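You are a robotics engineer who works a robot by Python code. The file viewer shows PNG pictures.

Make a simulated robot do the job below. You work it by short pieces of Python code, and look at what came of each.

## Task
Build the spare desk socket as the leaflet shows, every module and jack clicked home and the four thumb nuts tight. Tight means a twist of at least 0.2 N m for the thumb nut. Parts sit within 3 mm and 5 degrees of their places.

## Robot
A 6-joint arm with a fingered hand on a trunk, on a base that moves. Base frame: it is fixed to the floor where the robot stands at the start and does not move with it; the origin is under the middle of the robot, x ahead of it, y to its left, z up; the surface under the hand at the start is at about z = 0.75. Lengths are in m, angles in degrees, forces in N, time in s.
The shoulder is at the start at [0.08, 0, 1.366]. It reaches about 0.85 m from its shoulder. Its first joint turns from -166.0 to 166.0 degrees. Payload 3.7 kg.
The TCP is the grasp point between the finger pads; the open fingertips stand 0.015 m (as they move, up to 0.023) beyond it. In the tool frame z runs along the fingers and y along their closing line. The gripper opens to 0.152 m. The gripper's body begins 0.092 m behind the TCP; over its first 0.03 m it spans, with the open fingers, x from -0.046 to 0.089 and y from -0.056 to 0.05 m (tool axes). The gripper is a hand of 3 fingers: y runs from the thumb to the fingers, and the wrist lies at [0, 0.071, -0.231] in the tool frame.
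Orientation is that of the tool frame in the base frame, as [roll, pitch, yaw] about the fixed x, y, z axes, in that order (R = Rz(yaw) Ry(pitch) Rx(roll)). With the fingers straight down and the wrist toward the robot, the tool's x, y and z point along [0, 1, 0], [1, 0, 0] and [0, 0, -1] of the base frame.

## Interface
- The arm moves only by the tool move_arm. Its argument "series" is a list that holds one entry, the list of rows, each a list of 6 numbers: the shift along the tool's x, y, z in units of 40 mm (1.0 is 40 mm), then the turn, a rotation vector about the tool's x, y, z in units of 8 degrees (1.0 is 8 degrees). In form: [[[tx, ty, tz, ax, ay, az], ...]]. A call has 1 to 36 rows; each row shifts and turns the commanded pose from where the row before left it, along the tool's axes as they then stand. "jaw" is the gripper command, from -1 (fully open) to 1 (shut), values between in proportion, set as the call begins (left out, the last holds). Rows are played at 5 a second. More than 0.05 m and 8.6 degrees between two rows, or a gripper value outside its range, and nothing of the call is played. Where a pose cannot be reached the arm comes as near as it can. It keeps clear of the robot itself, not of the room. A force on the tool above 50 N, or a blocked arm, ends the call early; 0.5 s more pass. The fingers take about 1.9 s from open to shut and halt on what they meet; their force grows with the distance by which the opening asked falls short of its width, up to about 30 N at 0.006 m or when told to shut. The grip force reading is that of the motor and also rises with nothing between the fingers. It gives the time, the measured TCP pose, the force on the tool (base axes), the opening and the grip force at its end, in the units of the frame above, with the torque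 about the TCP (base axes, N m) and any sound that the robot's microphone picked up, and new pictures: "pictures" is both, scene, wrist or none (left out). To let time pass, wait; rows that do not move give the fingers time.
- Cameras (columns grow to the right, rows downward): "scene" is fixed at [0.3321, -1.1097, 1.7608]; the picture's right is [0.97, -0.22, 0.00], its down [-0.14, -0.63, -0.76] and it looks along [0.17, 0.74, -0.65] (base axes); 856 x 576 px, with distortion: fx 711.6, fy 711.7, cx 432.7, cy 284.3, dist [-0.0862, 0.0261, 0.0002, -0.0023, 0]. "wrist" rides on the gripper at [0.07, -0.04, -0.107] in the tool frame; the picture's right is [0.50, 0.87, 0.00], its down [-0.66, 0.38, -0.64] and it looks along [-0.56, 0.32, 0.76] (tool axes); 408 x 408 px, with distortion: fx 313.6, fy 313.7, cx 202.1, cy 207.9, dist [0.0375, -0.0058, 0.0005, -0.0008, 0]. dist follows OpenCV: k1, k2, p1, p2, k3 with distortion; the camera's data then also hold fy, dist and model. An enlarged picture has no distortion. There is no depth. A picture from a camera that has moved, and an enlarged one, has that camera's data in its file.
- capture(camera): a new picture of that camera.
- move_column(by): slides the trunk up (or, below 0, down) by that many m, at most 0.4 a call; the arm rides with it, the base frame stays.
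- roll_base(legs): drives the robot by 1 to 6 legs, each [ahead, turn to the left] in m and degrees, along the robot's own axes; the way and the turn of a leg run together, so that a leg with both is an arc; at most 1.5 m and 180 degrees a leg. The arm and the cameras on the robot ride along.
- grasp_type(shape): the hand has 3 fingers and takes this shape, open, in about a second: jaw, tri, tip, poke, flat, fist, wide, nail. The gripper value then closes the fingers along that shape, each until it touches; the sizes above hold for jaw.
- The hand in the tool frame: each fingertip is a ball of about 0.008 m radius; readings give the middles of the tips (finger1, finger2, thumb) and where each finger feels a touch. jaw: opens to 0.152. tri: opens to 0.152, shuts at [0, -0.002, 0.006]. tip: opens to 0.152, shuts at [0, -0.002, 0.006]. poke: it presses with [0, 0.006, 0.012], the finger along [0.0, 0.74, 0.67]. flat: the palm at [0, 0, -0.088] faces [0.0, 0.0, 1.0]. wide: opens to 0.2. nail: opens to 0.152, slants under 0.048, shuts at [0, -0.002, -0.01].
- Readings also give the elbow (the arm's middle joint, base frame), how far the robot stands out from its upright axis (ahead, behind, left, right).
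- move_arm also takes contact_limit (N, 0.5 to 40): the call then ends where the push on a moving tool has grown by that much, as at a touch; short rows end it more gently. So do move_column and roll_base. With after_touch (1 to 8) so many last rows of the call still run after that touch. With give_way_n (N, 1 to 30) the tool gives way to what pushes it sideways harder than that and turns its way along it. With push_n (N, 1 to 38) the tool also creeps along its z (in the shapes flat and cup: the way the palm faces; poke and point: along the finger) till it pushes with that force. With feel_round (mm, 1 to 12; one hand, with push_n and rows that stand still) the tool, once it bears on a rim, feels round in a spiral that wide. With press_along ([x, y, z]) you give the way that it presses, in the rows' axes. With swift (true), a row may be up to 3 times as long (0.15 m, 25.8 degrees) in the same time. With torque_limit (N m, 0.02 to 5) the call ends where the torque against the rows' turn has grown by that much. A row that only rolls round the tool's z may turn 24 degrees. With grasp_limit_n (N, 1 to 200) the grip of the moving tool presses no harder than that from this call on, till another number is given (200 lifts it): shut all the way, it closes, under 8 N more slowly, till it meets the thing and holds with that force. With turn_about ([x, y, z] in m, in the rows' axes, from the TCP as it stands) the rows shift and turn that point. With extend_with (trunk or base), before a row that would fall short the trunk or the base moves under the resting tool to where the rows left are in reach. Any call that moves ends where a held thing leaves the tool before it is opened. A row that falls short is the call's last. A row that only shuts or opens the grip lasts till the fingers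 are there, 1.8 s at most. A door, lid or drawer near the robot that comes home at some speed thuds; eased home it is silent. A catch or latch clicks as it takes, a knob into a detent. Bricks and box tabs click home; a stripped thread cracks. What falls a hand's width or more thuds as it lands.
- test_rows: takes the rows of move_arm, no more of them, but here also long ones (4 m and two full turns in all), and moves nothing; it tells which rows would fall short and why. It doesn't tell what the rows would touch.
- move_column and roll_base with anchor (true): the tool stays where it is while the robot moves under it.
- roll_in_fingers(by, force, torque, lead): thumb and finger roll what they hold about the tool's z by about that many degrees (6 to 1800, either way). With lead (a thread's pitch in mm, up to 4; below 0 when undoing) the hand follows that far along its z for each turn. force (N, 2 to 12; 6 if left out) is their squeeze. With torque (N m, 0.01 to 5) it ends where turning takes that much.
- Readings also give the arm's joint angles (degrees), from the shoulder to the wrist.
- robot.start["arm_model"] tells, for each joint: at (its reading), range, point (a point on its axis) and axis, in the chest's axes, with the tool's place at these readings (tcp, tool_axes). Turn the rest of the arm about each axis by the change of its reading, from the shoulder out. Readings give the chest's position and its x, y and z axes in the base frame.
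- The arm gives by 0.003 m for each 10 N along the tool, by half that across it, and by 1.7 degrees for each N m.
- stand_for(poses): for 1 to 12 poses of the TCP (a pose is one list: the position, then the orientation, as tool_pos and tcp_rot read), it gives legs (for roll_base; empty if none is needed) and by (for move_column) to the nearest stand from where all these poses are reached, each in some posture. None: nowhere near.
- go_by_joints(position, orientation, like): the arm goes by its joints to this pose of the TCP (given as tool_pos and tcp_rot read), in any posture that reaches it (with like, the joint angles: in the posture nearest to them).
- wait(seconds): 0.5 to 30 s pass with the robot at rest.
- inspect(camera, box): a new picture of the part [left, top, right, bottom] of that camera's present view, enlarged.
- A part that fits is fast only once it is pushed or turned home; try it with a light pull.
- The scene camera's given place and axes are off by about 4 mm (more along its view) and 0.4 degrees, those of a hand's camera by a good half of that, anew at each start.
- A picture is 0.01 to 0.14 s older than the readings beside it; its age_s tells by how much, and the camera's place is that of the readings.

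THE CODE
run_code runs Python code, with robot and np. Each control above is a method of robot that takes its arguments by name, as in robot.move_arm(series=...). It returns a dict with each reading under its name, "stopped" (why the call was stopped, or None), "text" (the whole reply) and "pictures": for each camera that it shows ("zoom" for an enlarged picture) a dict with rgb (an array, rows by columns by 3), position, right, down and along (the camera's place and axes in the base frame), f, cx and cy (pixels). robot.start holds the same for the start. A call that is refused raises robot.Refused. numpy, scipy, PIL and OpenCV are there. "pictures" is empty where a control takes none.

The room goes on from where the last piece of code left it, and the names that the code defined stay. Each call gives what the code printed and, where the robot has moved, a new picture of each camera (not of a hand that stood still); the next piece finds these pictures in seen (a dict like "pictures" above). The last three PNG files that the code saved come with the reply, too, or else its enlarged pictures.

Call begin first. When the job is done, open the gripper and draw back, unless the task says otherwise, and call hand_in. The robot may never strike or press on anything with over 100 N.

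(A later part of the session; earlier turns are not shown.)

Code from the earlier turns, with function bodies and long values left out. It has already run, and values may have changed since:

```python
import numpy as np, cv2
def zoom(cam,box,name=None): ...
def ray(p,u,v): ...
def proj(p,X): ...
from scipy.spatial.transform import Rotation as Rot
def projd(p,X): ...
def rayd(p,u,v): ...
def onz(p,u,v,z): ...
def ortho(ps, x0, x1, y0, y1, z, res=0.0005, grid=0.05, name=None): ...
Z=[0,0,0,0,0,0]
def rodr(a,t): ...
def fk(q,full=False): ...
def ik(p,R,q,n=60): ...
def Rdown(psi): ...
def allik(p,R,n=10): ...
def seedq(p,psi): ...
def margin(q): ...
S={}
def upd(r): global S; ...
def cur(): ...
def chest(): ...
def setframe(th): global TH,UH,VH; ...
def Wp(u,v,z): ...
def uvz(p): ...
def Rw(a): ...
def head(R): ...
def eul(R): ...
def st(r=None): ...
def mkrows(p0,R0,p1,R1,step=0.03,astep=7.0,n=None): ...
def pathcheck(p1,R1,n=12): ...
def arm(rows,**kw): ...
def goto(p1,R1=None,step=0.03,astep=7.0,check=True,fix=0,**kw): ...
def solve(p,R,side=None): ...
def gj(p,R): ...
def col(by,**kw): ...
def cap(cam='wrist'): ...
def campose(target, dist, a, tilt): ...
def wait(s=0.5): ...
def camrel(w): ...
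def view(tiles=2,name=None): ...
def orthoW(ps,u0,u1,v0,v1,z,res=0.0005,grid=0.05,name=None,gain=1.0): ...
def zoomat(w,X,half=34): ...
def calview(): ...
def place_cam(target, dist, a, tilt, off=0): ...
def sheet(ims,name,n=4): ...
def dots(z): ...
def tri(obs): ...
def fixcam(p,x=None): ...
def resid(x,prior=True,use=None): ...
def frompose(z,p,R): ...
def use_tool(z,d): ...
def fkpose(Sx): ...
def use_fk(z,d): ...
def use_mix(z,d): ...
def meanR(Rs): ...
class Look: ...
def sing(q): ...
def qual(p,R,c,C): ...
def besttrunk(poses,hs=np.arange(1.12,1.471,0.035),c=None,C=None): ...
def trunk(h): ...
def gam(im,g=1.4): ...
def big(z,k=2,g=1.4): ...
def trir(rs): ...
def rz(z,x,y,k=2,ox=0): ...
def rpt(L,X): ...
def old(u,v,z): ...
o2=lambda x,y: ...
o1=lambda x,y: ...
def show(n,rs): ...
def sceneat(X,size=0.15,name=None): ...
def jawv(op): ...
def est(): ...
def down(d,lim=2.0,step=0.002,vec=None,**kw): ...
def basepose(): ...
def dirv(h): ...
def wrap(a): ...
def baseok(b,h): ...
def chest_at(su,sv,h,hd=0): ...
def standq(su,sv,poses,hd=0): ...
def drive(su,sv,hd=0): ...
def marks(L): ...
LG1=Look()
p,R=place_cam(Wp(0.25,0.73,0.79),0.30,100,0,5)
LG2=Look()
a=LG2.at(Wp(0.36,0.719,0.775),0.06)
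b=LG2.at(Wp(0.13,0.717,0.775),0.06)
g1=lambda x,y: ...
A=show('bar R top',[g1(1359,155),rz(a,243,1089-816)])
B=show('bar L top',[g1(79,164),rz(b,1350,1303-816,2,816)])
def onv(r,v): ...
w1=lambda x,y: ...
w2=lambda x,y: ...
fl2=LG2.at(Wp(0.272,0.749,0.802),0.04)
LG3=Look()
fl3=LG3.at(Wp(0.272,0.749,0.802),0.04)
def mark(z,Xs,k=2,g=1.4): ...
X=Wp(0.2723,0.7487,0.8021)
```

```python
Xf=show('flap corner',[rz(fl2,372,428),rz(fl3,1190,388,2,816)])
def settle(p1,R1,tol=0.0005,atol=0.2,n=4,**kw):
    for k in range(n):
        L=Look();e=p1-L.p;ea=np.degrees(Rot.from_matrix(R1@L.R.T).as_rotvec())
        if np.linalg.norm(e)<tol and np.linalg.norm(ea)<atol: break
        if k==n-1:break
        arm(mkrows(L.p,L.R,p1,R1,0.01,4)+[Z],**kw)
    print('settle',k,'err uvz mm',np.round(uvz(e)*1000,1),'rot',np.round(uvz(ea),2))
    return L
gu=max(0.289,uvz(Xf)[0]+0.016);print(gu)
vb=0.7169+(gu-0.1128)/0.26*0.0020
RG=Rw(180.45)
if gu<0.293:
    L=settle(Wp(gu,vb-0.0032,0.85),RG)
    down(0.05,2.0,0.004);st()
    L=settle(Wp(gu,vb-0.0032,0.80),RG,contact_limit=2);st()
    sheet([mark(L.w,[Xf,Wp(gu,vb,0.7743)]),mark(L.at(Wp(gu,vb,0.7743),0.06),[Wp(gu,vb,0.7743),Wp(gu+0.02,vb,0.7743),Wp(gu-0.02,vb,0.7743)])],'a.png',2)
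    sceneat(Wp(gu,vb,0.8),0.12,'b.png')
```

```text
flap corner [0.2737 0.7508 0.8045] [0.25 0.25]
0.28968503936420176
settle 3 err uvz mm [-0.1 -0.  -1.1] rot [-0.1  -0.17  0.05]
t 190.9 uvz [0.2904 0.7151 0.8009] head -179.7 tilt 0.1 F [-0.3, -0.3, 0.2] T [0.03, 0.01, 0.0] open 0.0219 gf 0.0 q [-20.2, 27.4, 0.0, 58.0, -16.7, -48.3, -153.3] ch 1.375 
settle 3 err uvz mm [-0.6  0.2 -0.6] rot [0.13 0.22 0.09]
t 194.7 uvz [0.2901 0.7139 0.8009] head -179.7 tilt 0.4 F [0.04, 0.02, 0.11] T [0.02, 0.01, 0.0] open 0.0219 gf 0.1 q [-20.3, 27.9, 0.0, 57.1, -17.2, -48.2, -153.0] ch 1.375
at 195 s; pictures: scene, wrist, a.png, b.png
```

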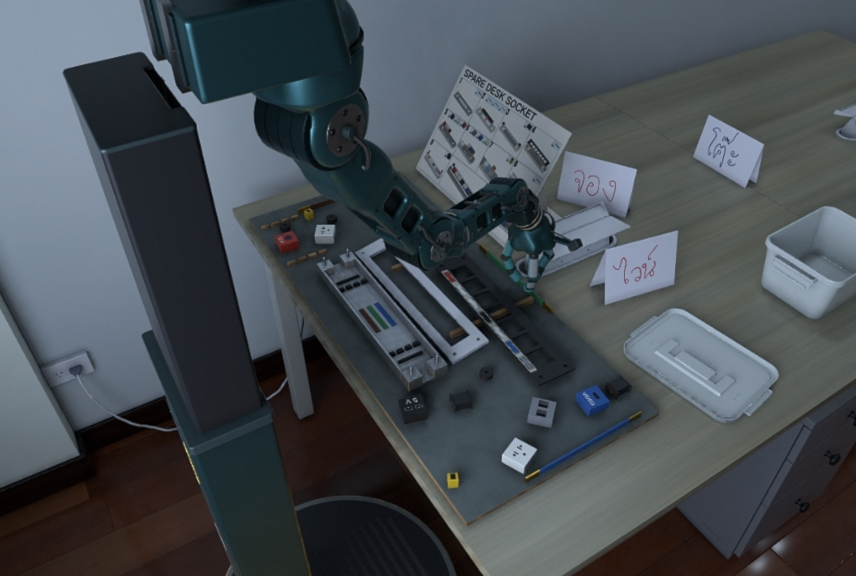

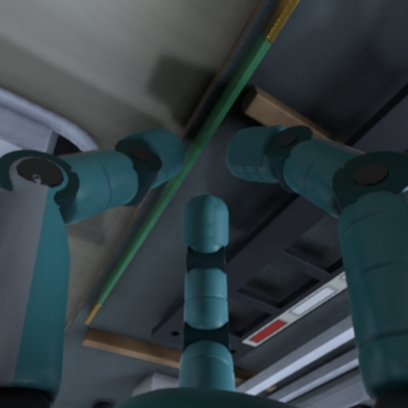

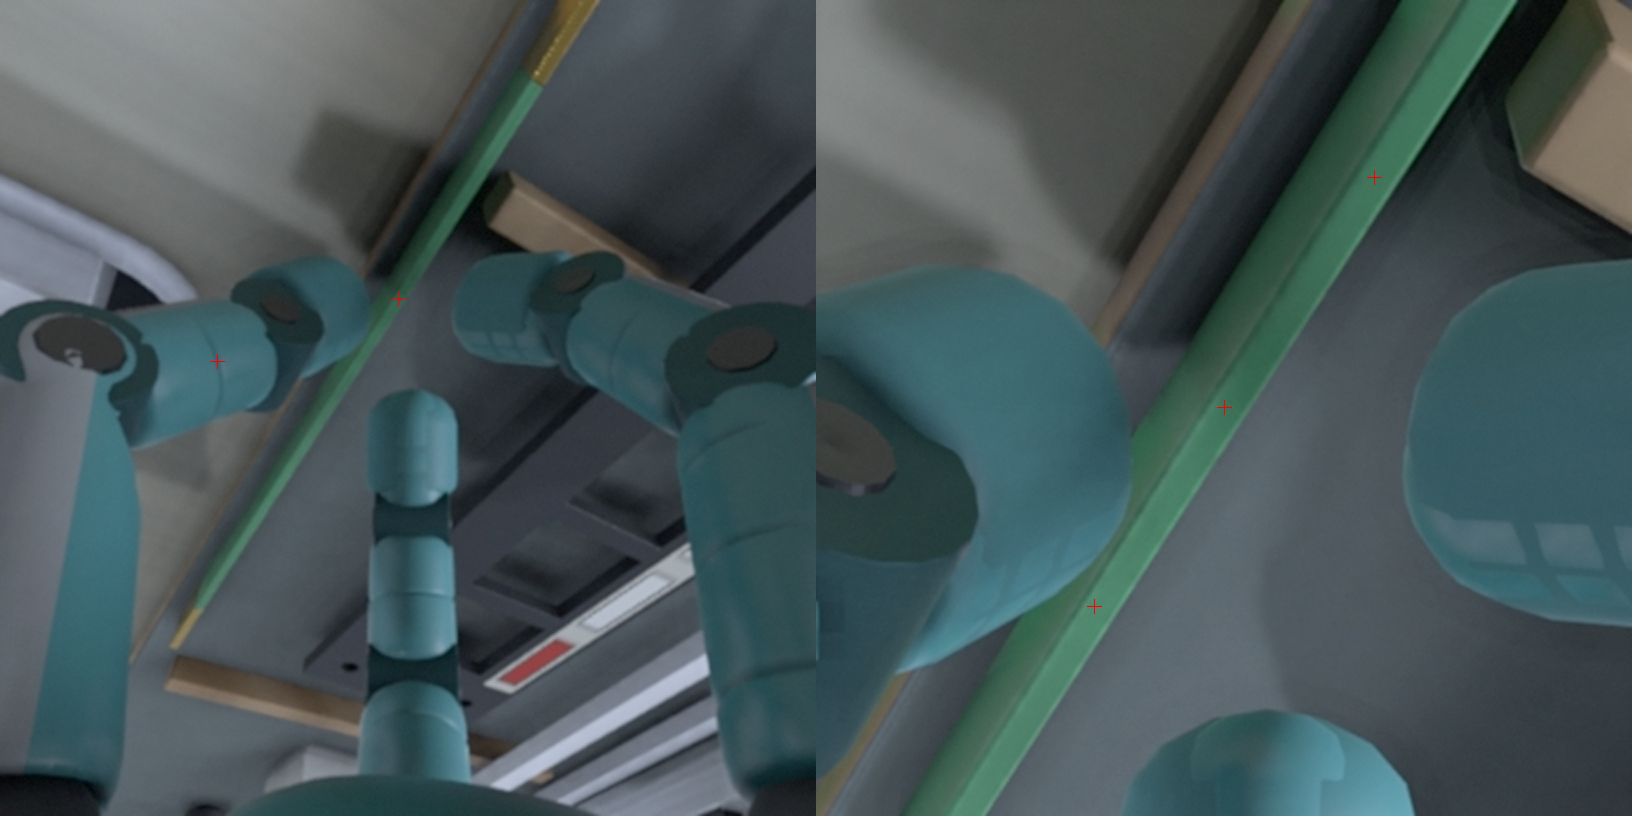

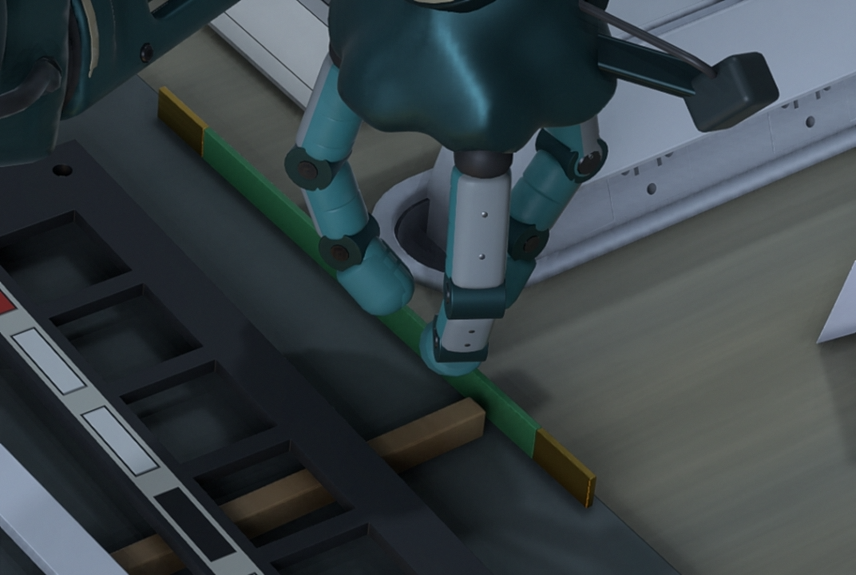

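```python
down(L.p[2]-0.7772,1.5,0.002);wait();st();print(uvz(est()[0]))
def grip(lim=15,n=4):
    arm([Z]*n,jaw=1,grasp_limit_n=lim);wait(0.6);st();print('  tips',S['fingertips'])
if not any('touch' in l for l in S['text'].split('\n')):
    grip(15)
    Lg=Look(False)
    p,R=est();goto(p+[0,0,0.012],R,step=0.003);wait();st()
    Lh=Look(False)
    sheet([big(Lg.w),big(Lh.w)],'a.png',2)
    sceneat(Wp(0.25,vb,0.79),0.2,'b.png')
```

```text
t 198.0 uvz [0.2904 0.714  0.7797] head -179.7 tilt 0.4 F [-0.35, 0.8, 0.76] T [-0.03, 0.02, 0.0] open 0.0217 gf 0.1 q [-20.3, 29.1, 0.0, 50.4, -18.9, -43.1, -150.6] ch 1.375 
   | touch: [[0.0255, 0.0108, 0.0088], -, -]
[0.2905871 0.7141114 0.7800501]
at 198 s; pictures: scene, wrist
```

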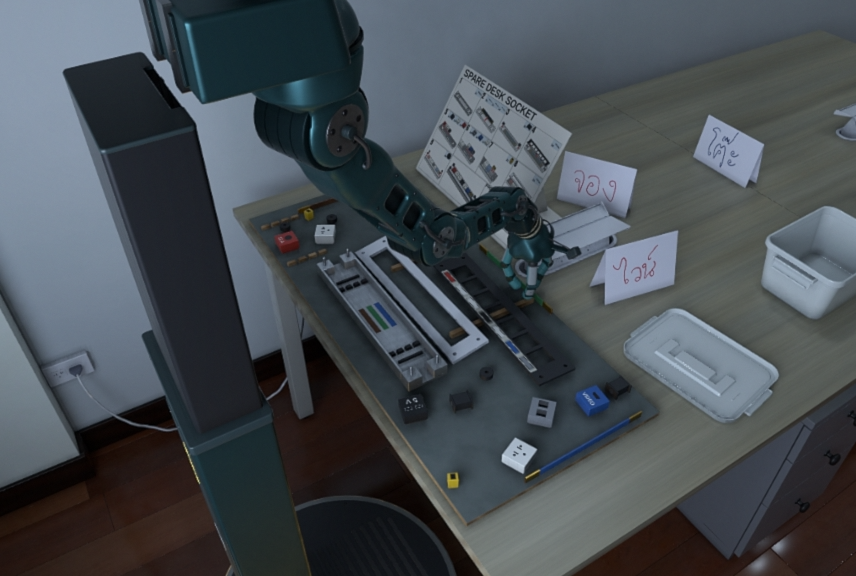

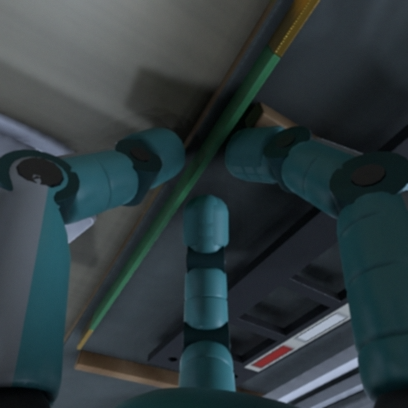

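```python
arm([Z]*2,jaw=jawv(0.0155));wait();st()
p,R=est();arm(mkrows(p,R,p-0.0015*UH,R,n=1)+[Z],contact_limit=2);wait();st()
p,R=est();down(p[2]-0.7772,1.5,0.001);wait();st();print(uvz(est()[0]),S['fingertips'])
L=Look(False);print(uvz(L.p))
sheet([big(L.w),mark(L.at(Wp(gu,vb,0.7743),0.06),[Wp(gu,vb,0.7743),Wp(gu+0.02,vb,0.7743),Wp(gu-0.02,vb,0.7743)])],'a.png',2)
```

```text
t 200.1 uvz [0.2903 0.7148 0.7803] head -179.7 tilt 0.4 F [-0.11, -0.05, 0.16] T [0.0, 0.04, 0.02] open 0.0154 gf 0.1 q [-20.3, 29.1, 0.0, 50.5, -18.8, -43.1, -150.7] ch 1.375 
t 201.3 uvz [0.2903 0.7148 0.7803] head -179.7 tilt 0.4 F [-0.18, 0.2, -0.17] T [-0.05, -0.01, -0.03] open 0.0154 gf 0.0 q [-20.3, 29.1, 0.0, 50.5, -18.8, -43.1, -150.7] ch 1.375 
t 203.4 uvz [0.2907 0.7142 0.7785] head -179.7 tilt 0.4 F [0.04, 0.64, 0.94] T [-0.02, 0.03, -0.01] open 0.0156 gf 0.0 q [-20.3, 29.2, 0.0, 49.8, -19.0, -42.6, -150.5] ch 1.375 
   | touch: [[0.0239, 0.0109, 0.0072], -, -]
[0.29079473 0.71408357 0.77853509] [[0.0132, 0.0072, 0.0054], [-0.0139, 0.0076, 0.0064], [0.0002, -0.0164, 0.006]]
[0.29054616 0.71448386 0.7779858 ]
at 203 s; pictures: scene, wrist, a.png
```

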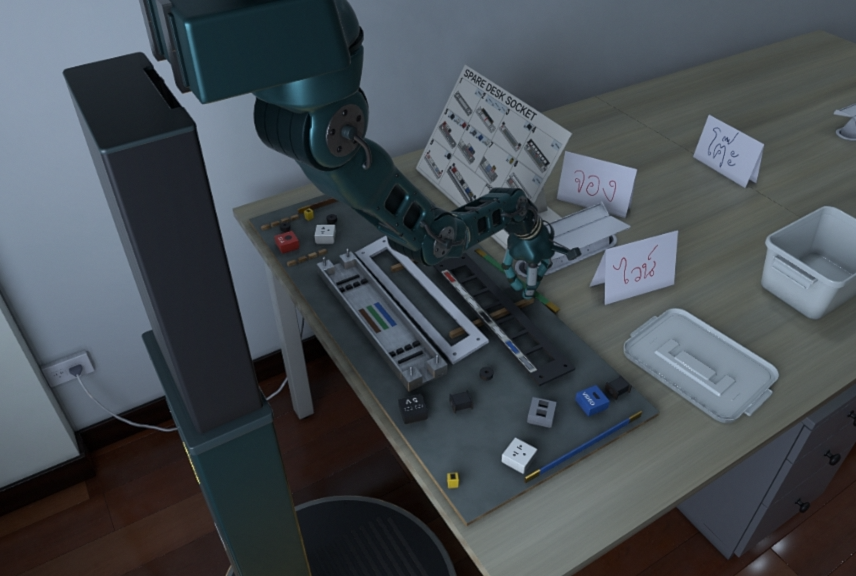

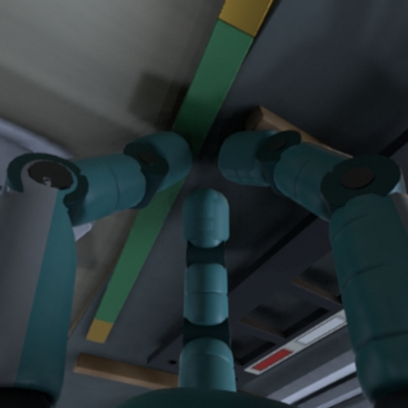

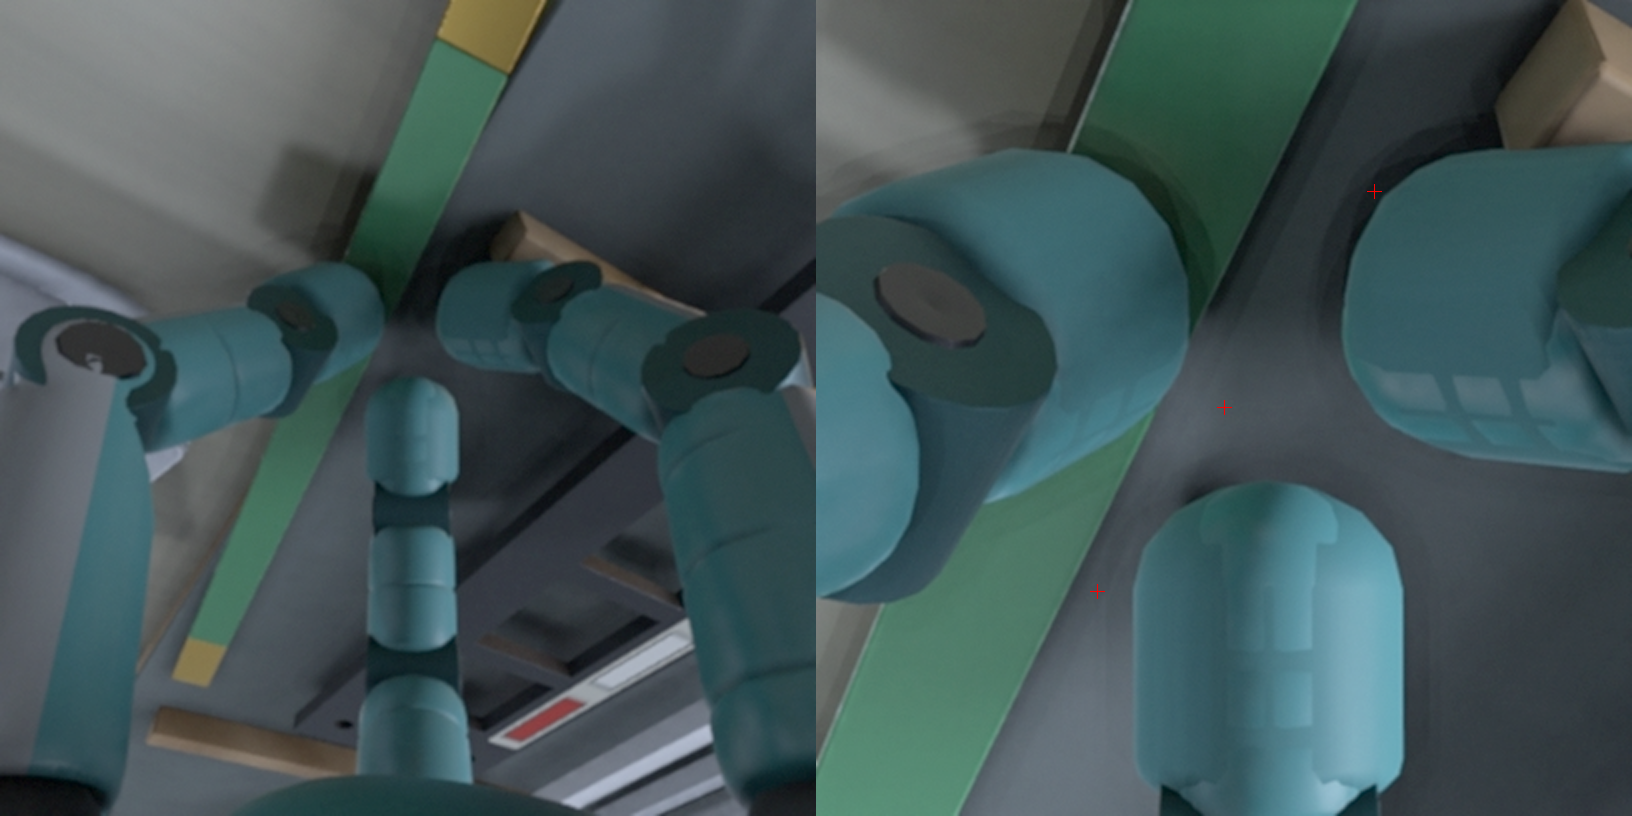

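```python
p,R=est();goto(p+[0,0,0.02],R,step=0.004);goto(Wp(0.30,0.705,0.87),Rw(180));st()
arm([Z],jaw=-1)
p,R=place_cam(Wp(0.26,0.72,0.765),0.30,165,25,5);print(uvz(p),pathcheck(p,R))
goto(Wp(0.30,0.70,0.93));goto(p,R);st()
LG4=Look();LG4.ortho(0.09,0.41,0.67,0.77,0.764,0.0002,'a.png');print(uvz(LG4.w['position']))
sceneat(Wp(0.25,0.72,0.77),0.2,'b.png');
```

```text
t 206.0 uvz [0.3023 0.7032 0.8726] head 180.0 tilt 0.3 F [-0.5, 0.2, 0.6] T [0.0, -0.02, -0.01] open 0.0162 gf 0.0 q [-19.6, 23.8, 0.0, 79.5, -13.9, -65.5, -159.1] ch 1.375 
[0.28282991 0.72714871 0.92948223] (np.float64(14.933967417660483), array([ -33.55534115,   35.6332239 ,    0.        ,   63.2995647 ,
        -51.50636426,  -75.91811179, -137.41801956]), 1)
t 210.4 uvz [0.2846 0.7273 0.9288] head 167.6 tilt 24.9 F [0.5, 0.5, -0.2] T [0.03, 0.03, 0.04] open 0.1514 gf 0.0 q [-33.3, 35.8, 0.0, 63.0, -51.1, -75.8, -137.8] ch 1.375 
[0.30605599 0.73733975 1.05703711]
at 211 s; pictures: scene, wrist, a.png, b.png
```

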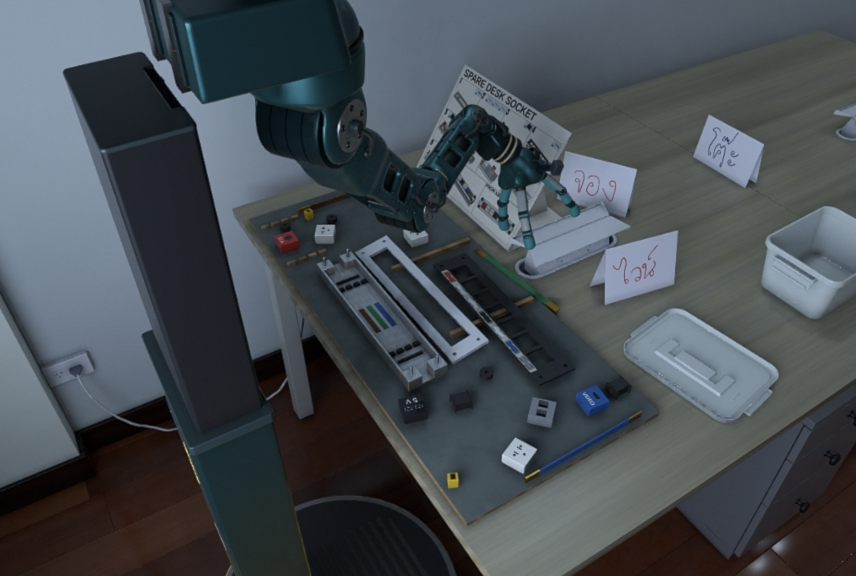

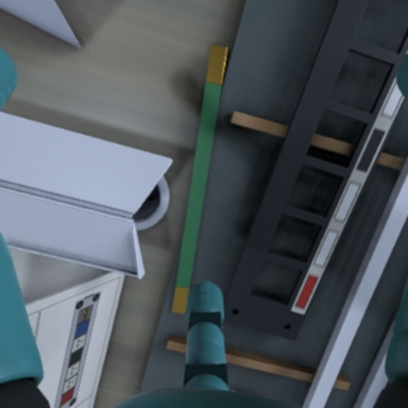

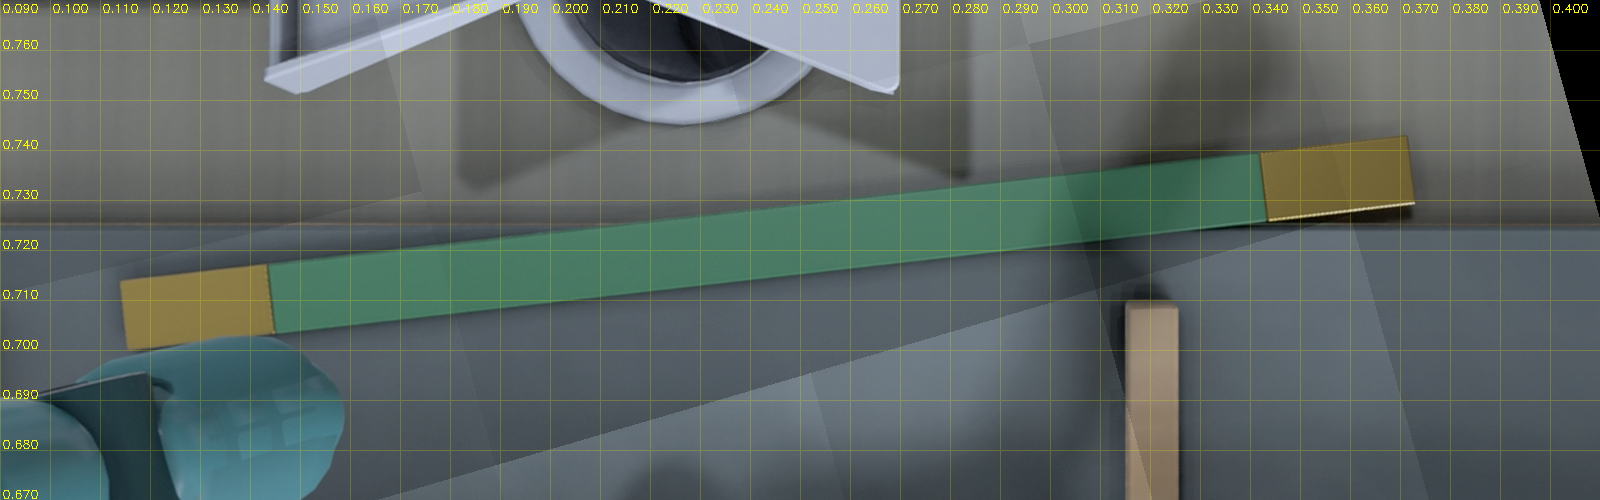

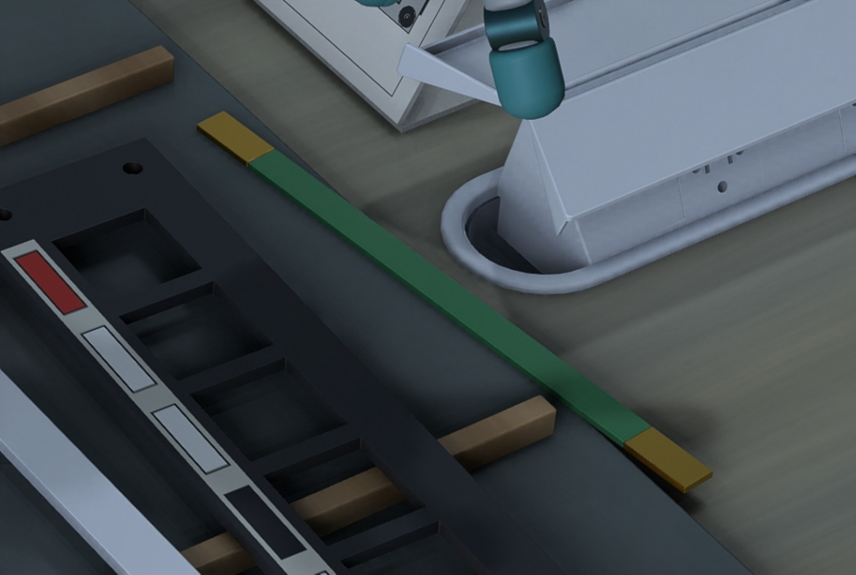

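```python
Rd=Rw(140)
ps=[(Wp(0.36,0.735,0.78),Rd),(Wp(0.475,0.797,0.772),Rd),(Wp(0.475,0.797,0.85),Rd),(Wp(0.36,0.735,0.88),Rd)]
print(besttrunk(ps))
goto(Wp(0.38,0.70,0.92),Rw(150));
upd(robot.grasp_type(shape='poke'));wait(1);st();print(S['fingertips'])
trunk(1.26)
goto(Wp(0.36,0.735,0.84),Rd);st()
L=Look();print(uvz(L.p))
sheet([mark(L.w,[Wp(0.36,0.7348,0.764)]),big(L.at(Wp(0.36,0.7348,0.764),0.1))],'a.png',2)
sceneat(Wp(0.40,0.75,0.82),0.25,'b.png');
```

```text
(np.float64(1.2949999999999997), [3.0, 7.0, 11.0, 15.0, 20.0, 21.0, -1.0, -1.0, -1.0, -1.0, -1.0])
t 214.9 uvz [0.3785 0.6987 0.9193] head 150.1 tilt 0.4 F [0.11, 0.09, -0.06] T [0.02, -0.03, 0.03] open 0.0 gf 0.0 q [-14.0, 23.8, 0.0, 89.8, -26.7, -82.9, -140.3] ch 1.374 
[[0.0171, 0.0096, -0.0345], [-0.0171, 0.01, -0.0339], [0.0002, 0.0014, 0.0061]]
t 217.9 uvz [0.3603 0.7367 0.839 ] head 139.8 tilt 0.4 F [-0.6, 0.9, -0.5] T [0.03, 0.01, -0.02] open 0.0 gf 0.0 q [-15.9, 34.5, 0.0, 78.5, -32.2, -88.4, -130.4] ch 1.262 
[0.35958543 0.73594936 0.83971285]
at 218 s; pictures: scene, wrist, a.png, b.png
```

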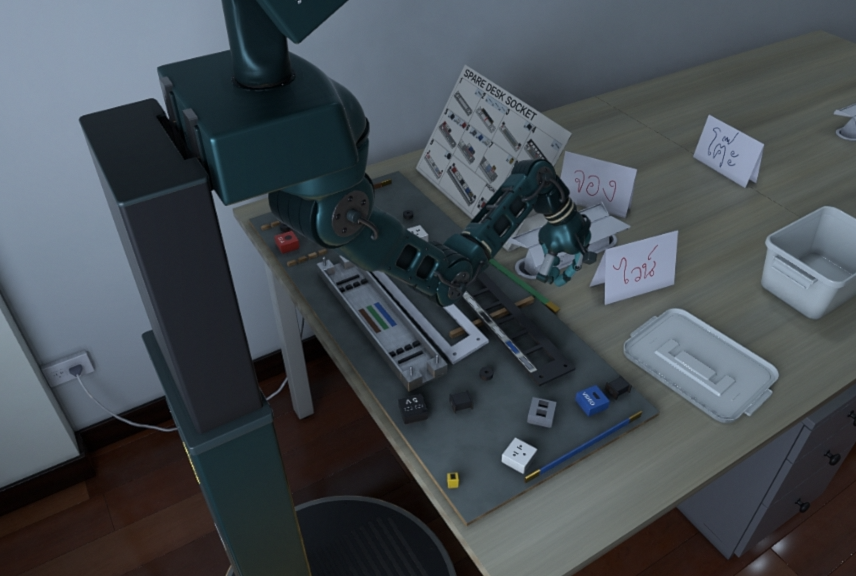

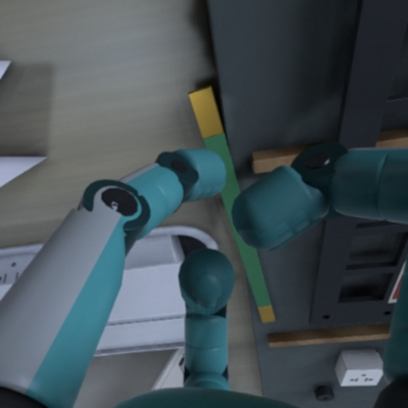

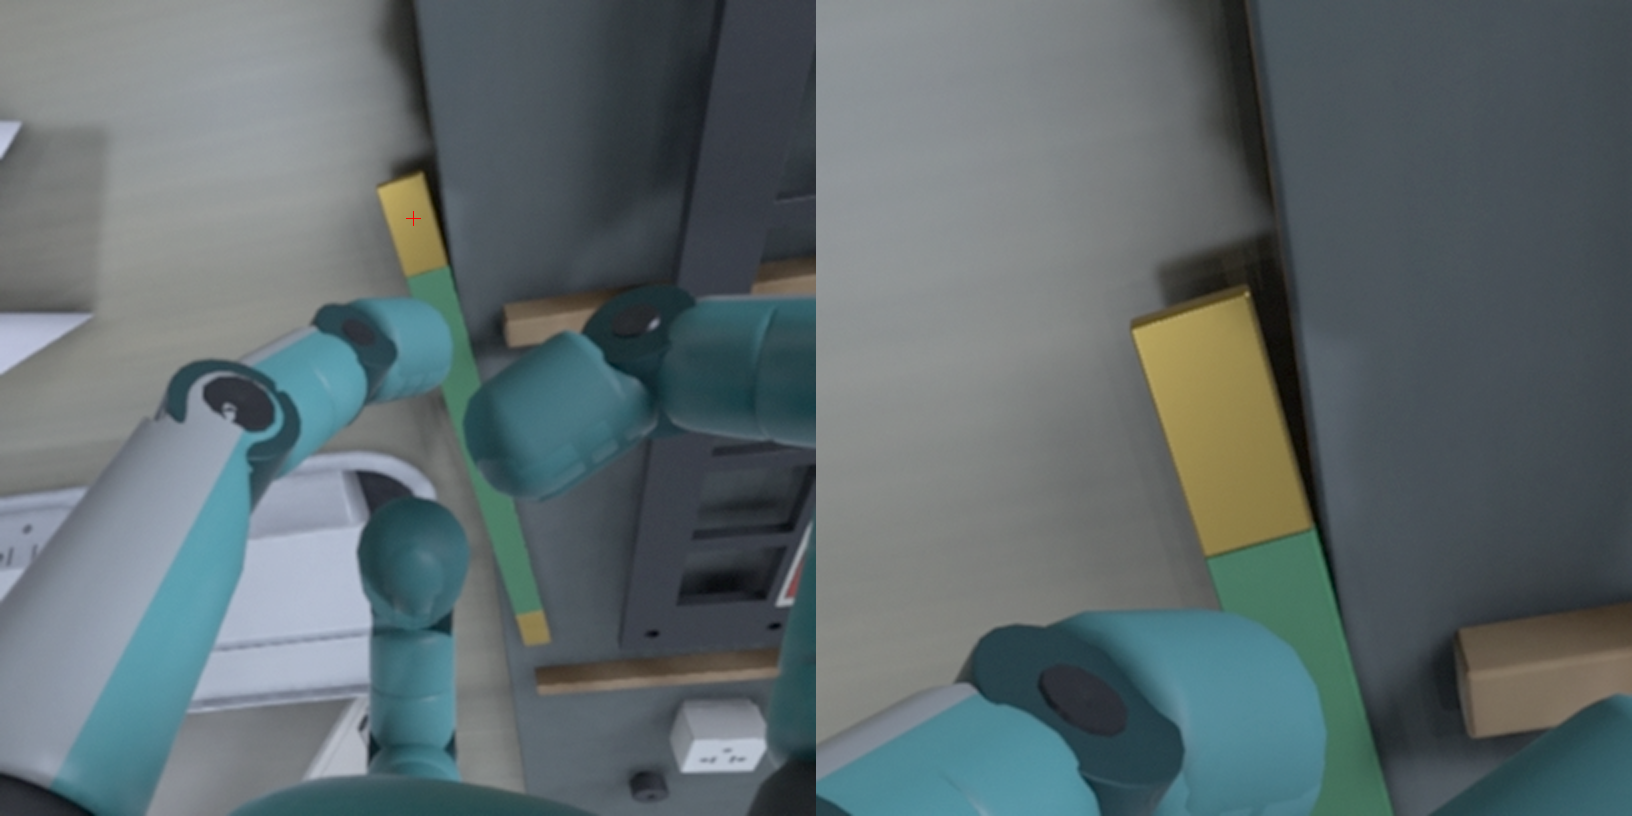

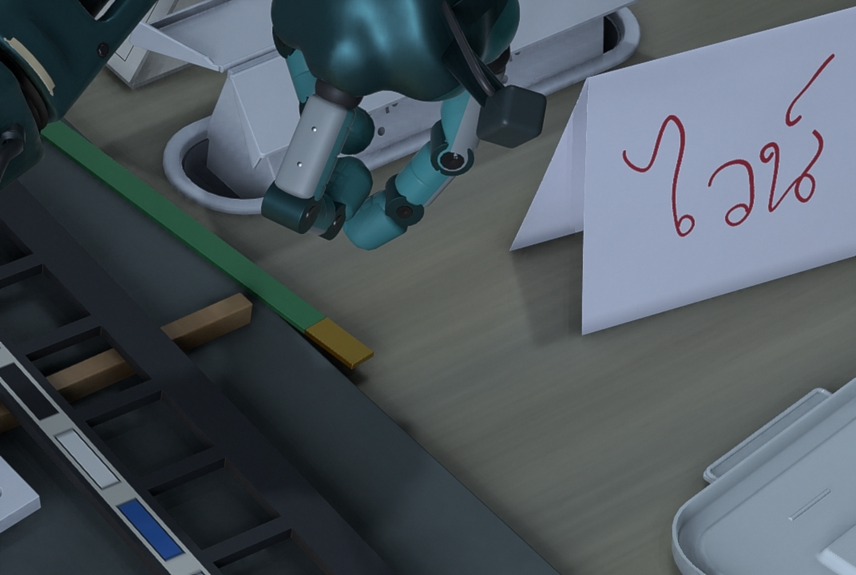

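```python
zb=sceneat(Wp(0.40,0.75,0.82),0.25)
print('card L',uvz(onz(zb,511,251,0.7555)),'card R',uvz(onz(zb,582,335,0.7555)),'bar end',uvz(onz(zb,363,360,0.764)),'lid',uvz(onz(zb,673,530,0.765)),uvz(onz(zb,704,478,0.765)))
off=Rd@np.array([0,0.0014,0])
P0=Wp(0.359,0.7347,0.785)-off
goto(P0+[0,0,0.02],Rd);settle(P0,Rd,n=3)
down(0.016,1.5,0.001);wait();st()
L=Look(False);sheet([big(L.w),cv2.resize(gam(sceneat(Wp(0.30,0.73,0.77),0.15)['rgb'])[:,140:716],(816,816))],'a.png',2)
```

```text
card L [0.34991938 0.85573903 0.7555    ] card R [0.41129155 0.84395596 0.7555    ] bar end [0.37839137 0.74205254 0.764     ] lid [0.53036822 0.78443422 0.765     ] [0.51441274 0.81754016 0.765     ]
settle 2 err uvz mm [ 0.1  0.4 -0.2] rot [0.08 0.06 0.06]
t 226.6 uvz [0.361  0.7351 0.77  ] head 140.0 tilt 0.0 F [0.5, -0.06, 0.64] T [0.02, 0.0, 0.0] open 0.0 gf 0.1 q [-16.0, 32.2, 0.0, 66.9, -33.3, -76.6, -122.8] ch 1.262 
   | touch: [-, -, [-0.0026, 0.0007, 0.0159]]
at 227 s; pictures: scene, wrist, a.png
```

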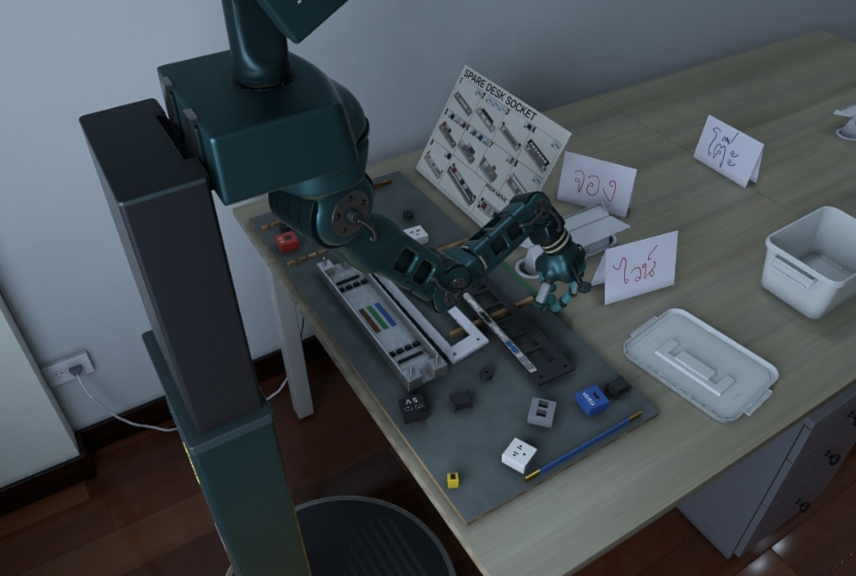

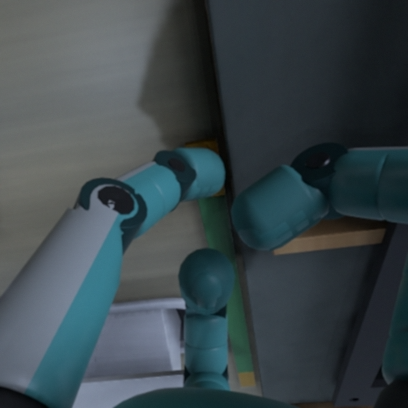

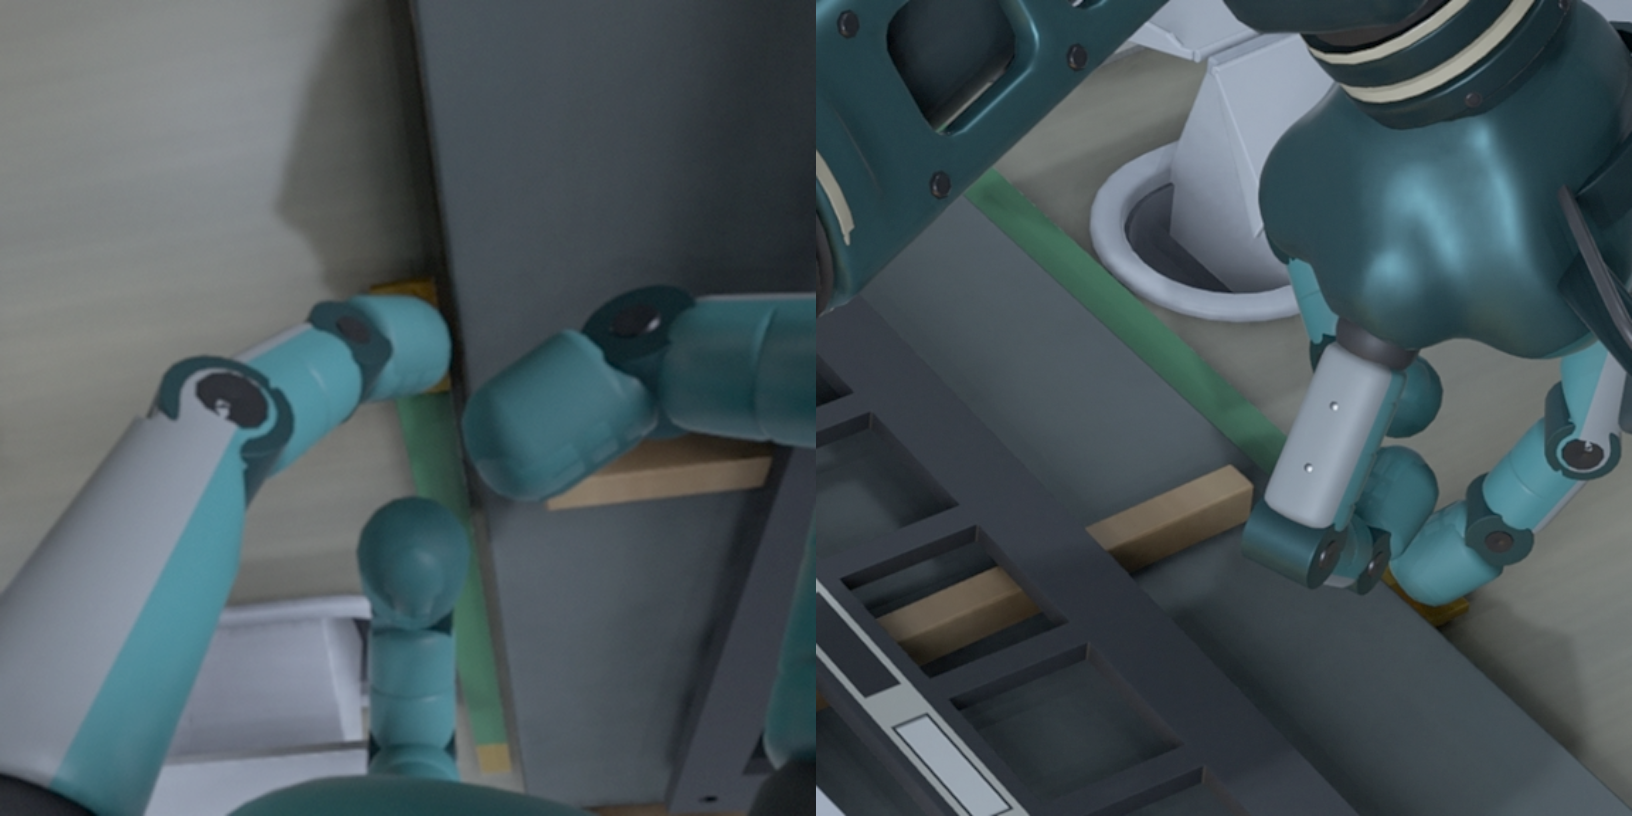

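```python
p,R=est();tgt=Wp(0.42,0.765,p[2])
arm([Z]*3+mkrows(p,R,tgt,R,step=0.004)+[Z],push_n=3,press_along=[0,0,1]);st()
L=Look();st();sheet([big(L.w),cv2.resize(gam(sceneat(Wp(0.32,0.74,0.77),0.25)['rgb'])[:,140:716],(816,816))],'a.png',2)
```

```text
t 231.2 uvz [0.4197 0.7648 0.7653] head 140.0 tilt 0.0 F [-1.0, 0.6, 3.6] T [0.02, 0.07, 0.01] open 0.0 gf 0.1 q [-8.3, 35.8, 0.0, 59.8, -30.8, -69.5, -127.6] ch 1.263 
   | touch: [-, -, [-0.0004, 0.0008, 0.0156]]
t 231.7 uvz [0.4197 0.7648 0.7654] head 140.0 tilt 0.0 F [-1.31, 0.96, 3.88] T [0.03, 0.03, -0.01] open 0.0 gf 0.0 q [-8.3, 35.8, 0.0, 59.8, -30.8, -69.5, -127.6] ch 1.263 
   | touch: [-, -, [-0.0003, 0.0005, 0.0156]]
at 232 s; pictures: scene, wrist, a.png
```

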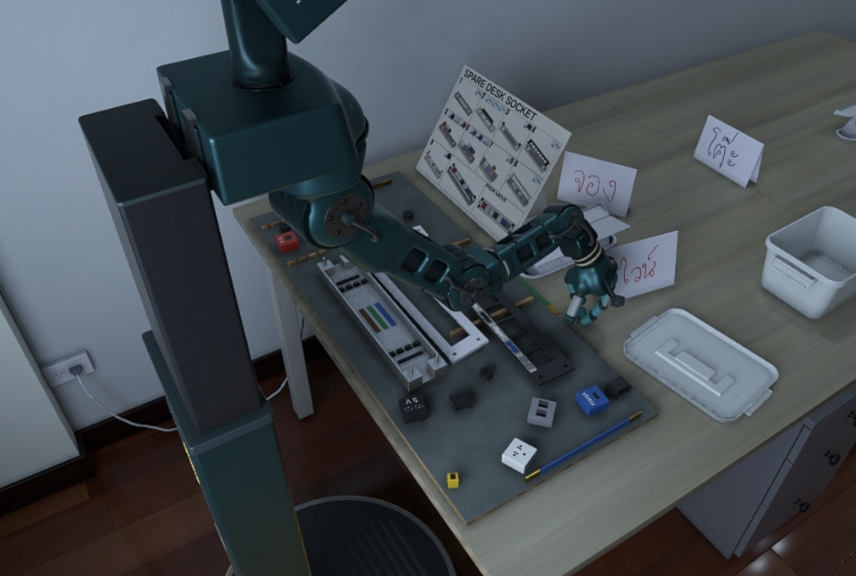

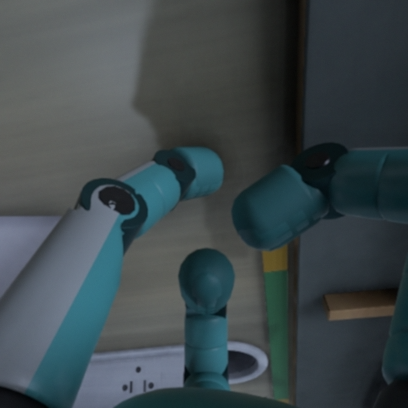

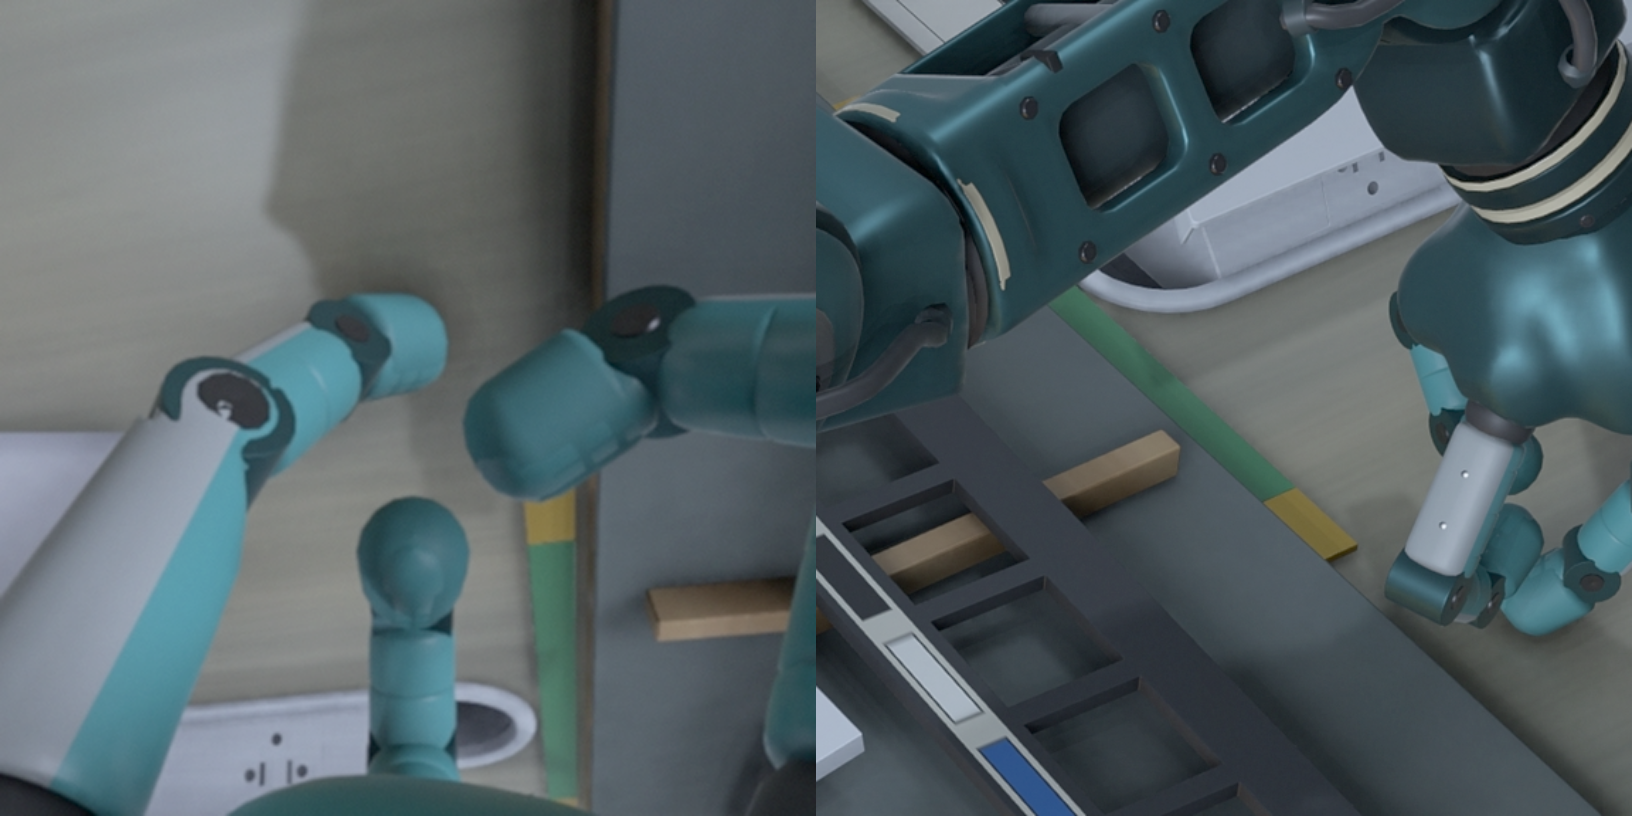

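```python
p,R=est();goto(p+[0,0,0.06],R,step=0.01)
goto(Wp(0.43,0.74,0.87),Rw(140))
upd(robot.grasp_type(shape='flat'));wait(1);st();print(S['fingertips'])
L=Look(False);L.ortho(0.09,0.50,0.70,0.80,0.753,0.0003,'a.png')
sceneat(Wp(0.43,0.74,0.86),0.2,'b.png');
```

```text
t 236.4 uvz [0.4287 0.7396 0.8687] head 140.0 tilt 0.0 F [0.06, 0.03, 0.05] T [0.02, -0.03, -0.02] open 0.1481 gf 0.1 q [-7.7, 34.4, 0.0, 85.6, -28.5, -90.5, -140.2] ch 1.262 
[[0.0146, 0.0094, 0.0151], [-0.0153, 0.0097, 0.0154], [-0.0003, 0.035, -0.0116]]
at 236 s; pictures: scene, wrist, a.png, b.png
```

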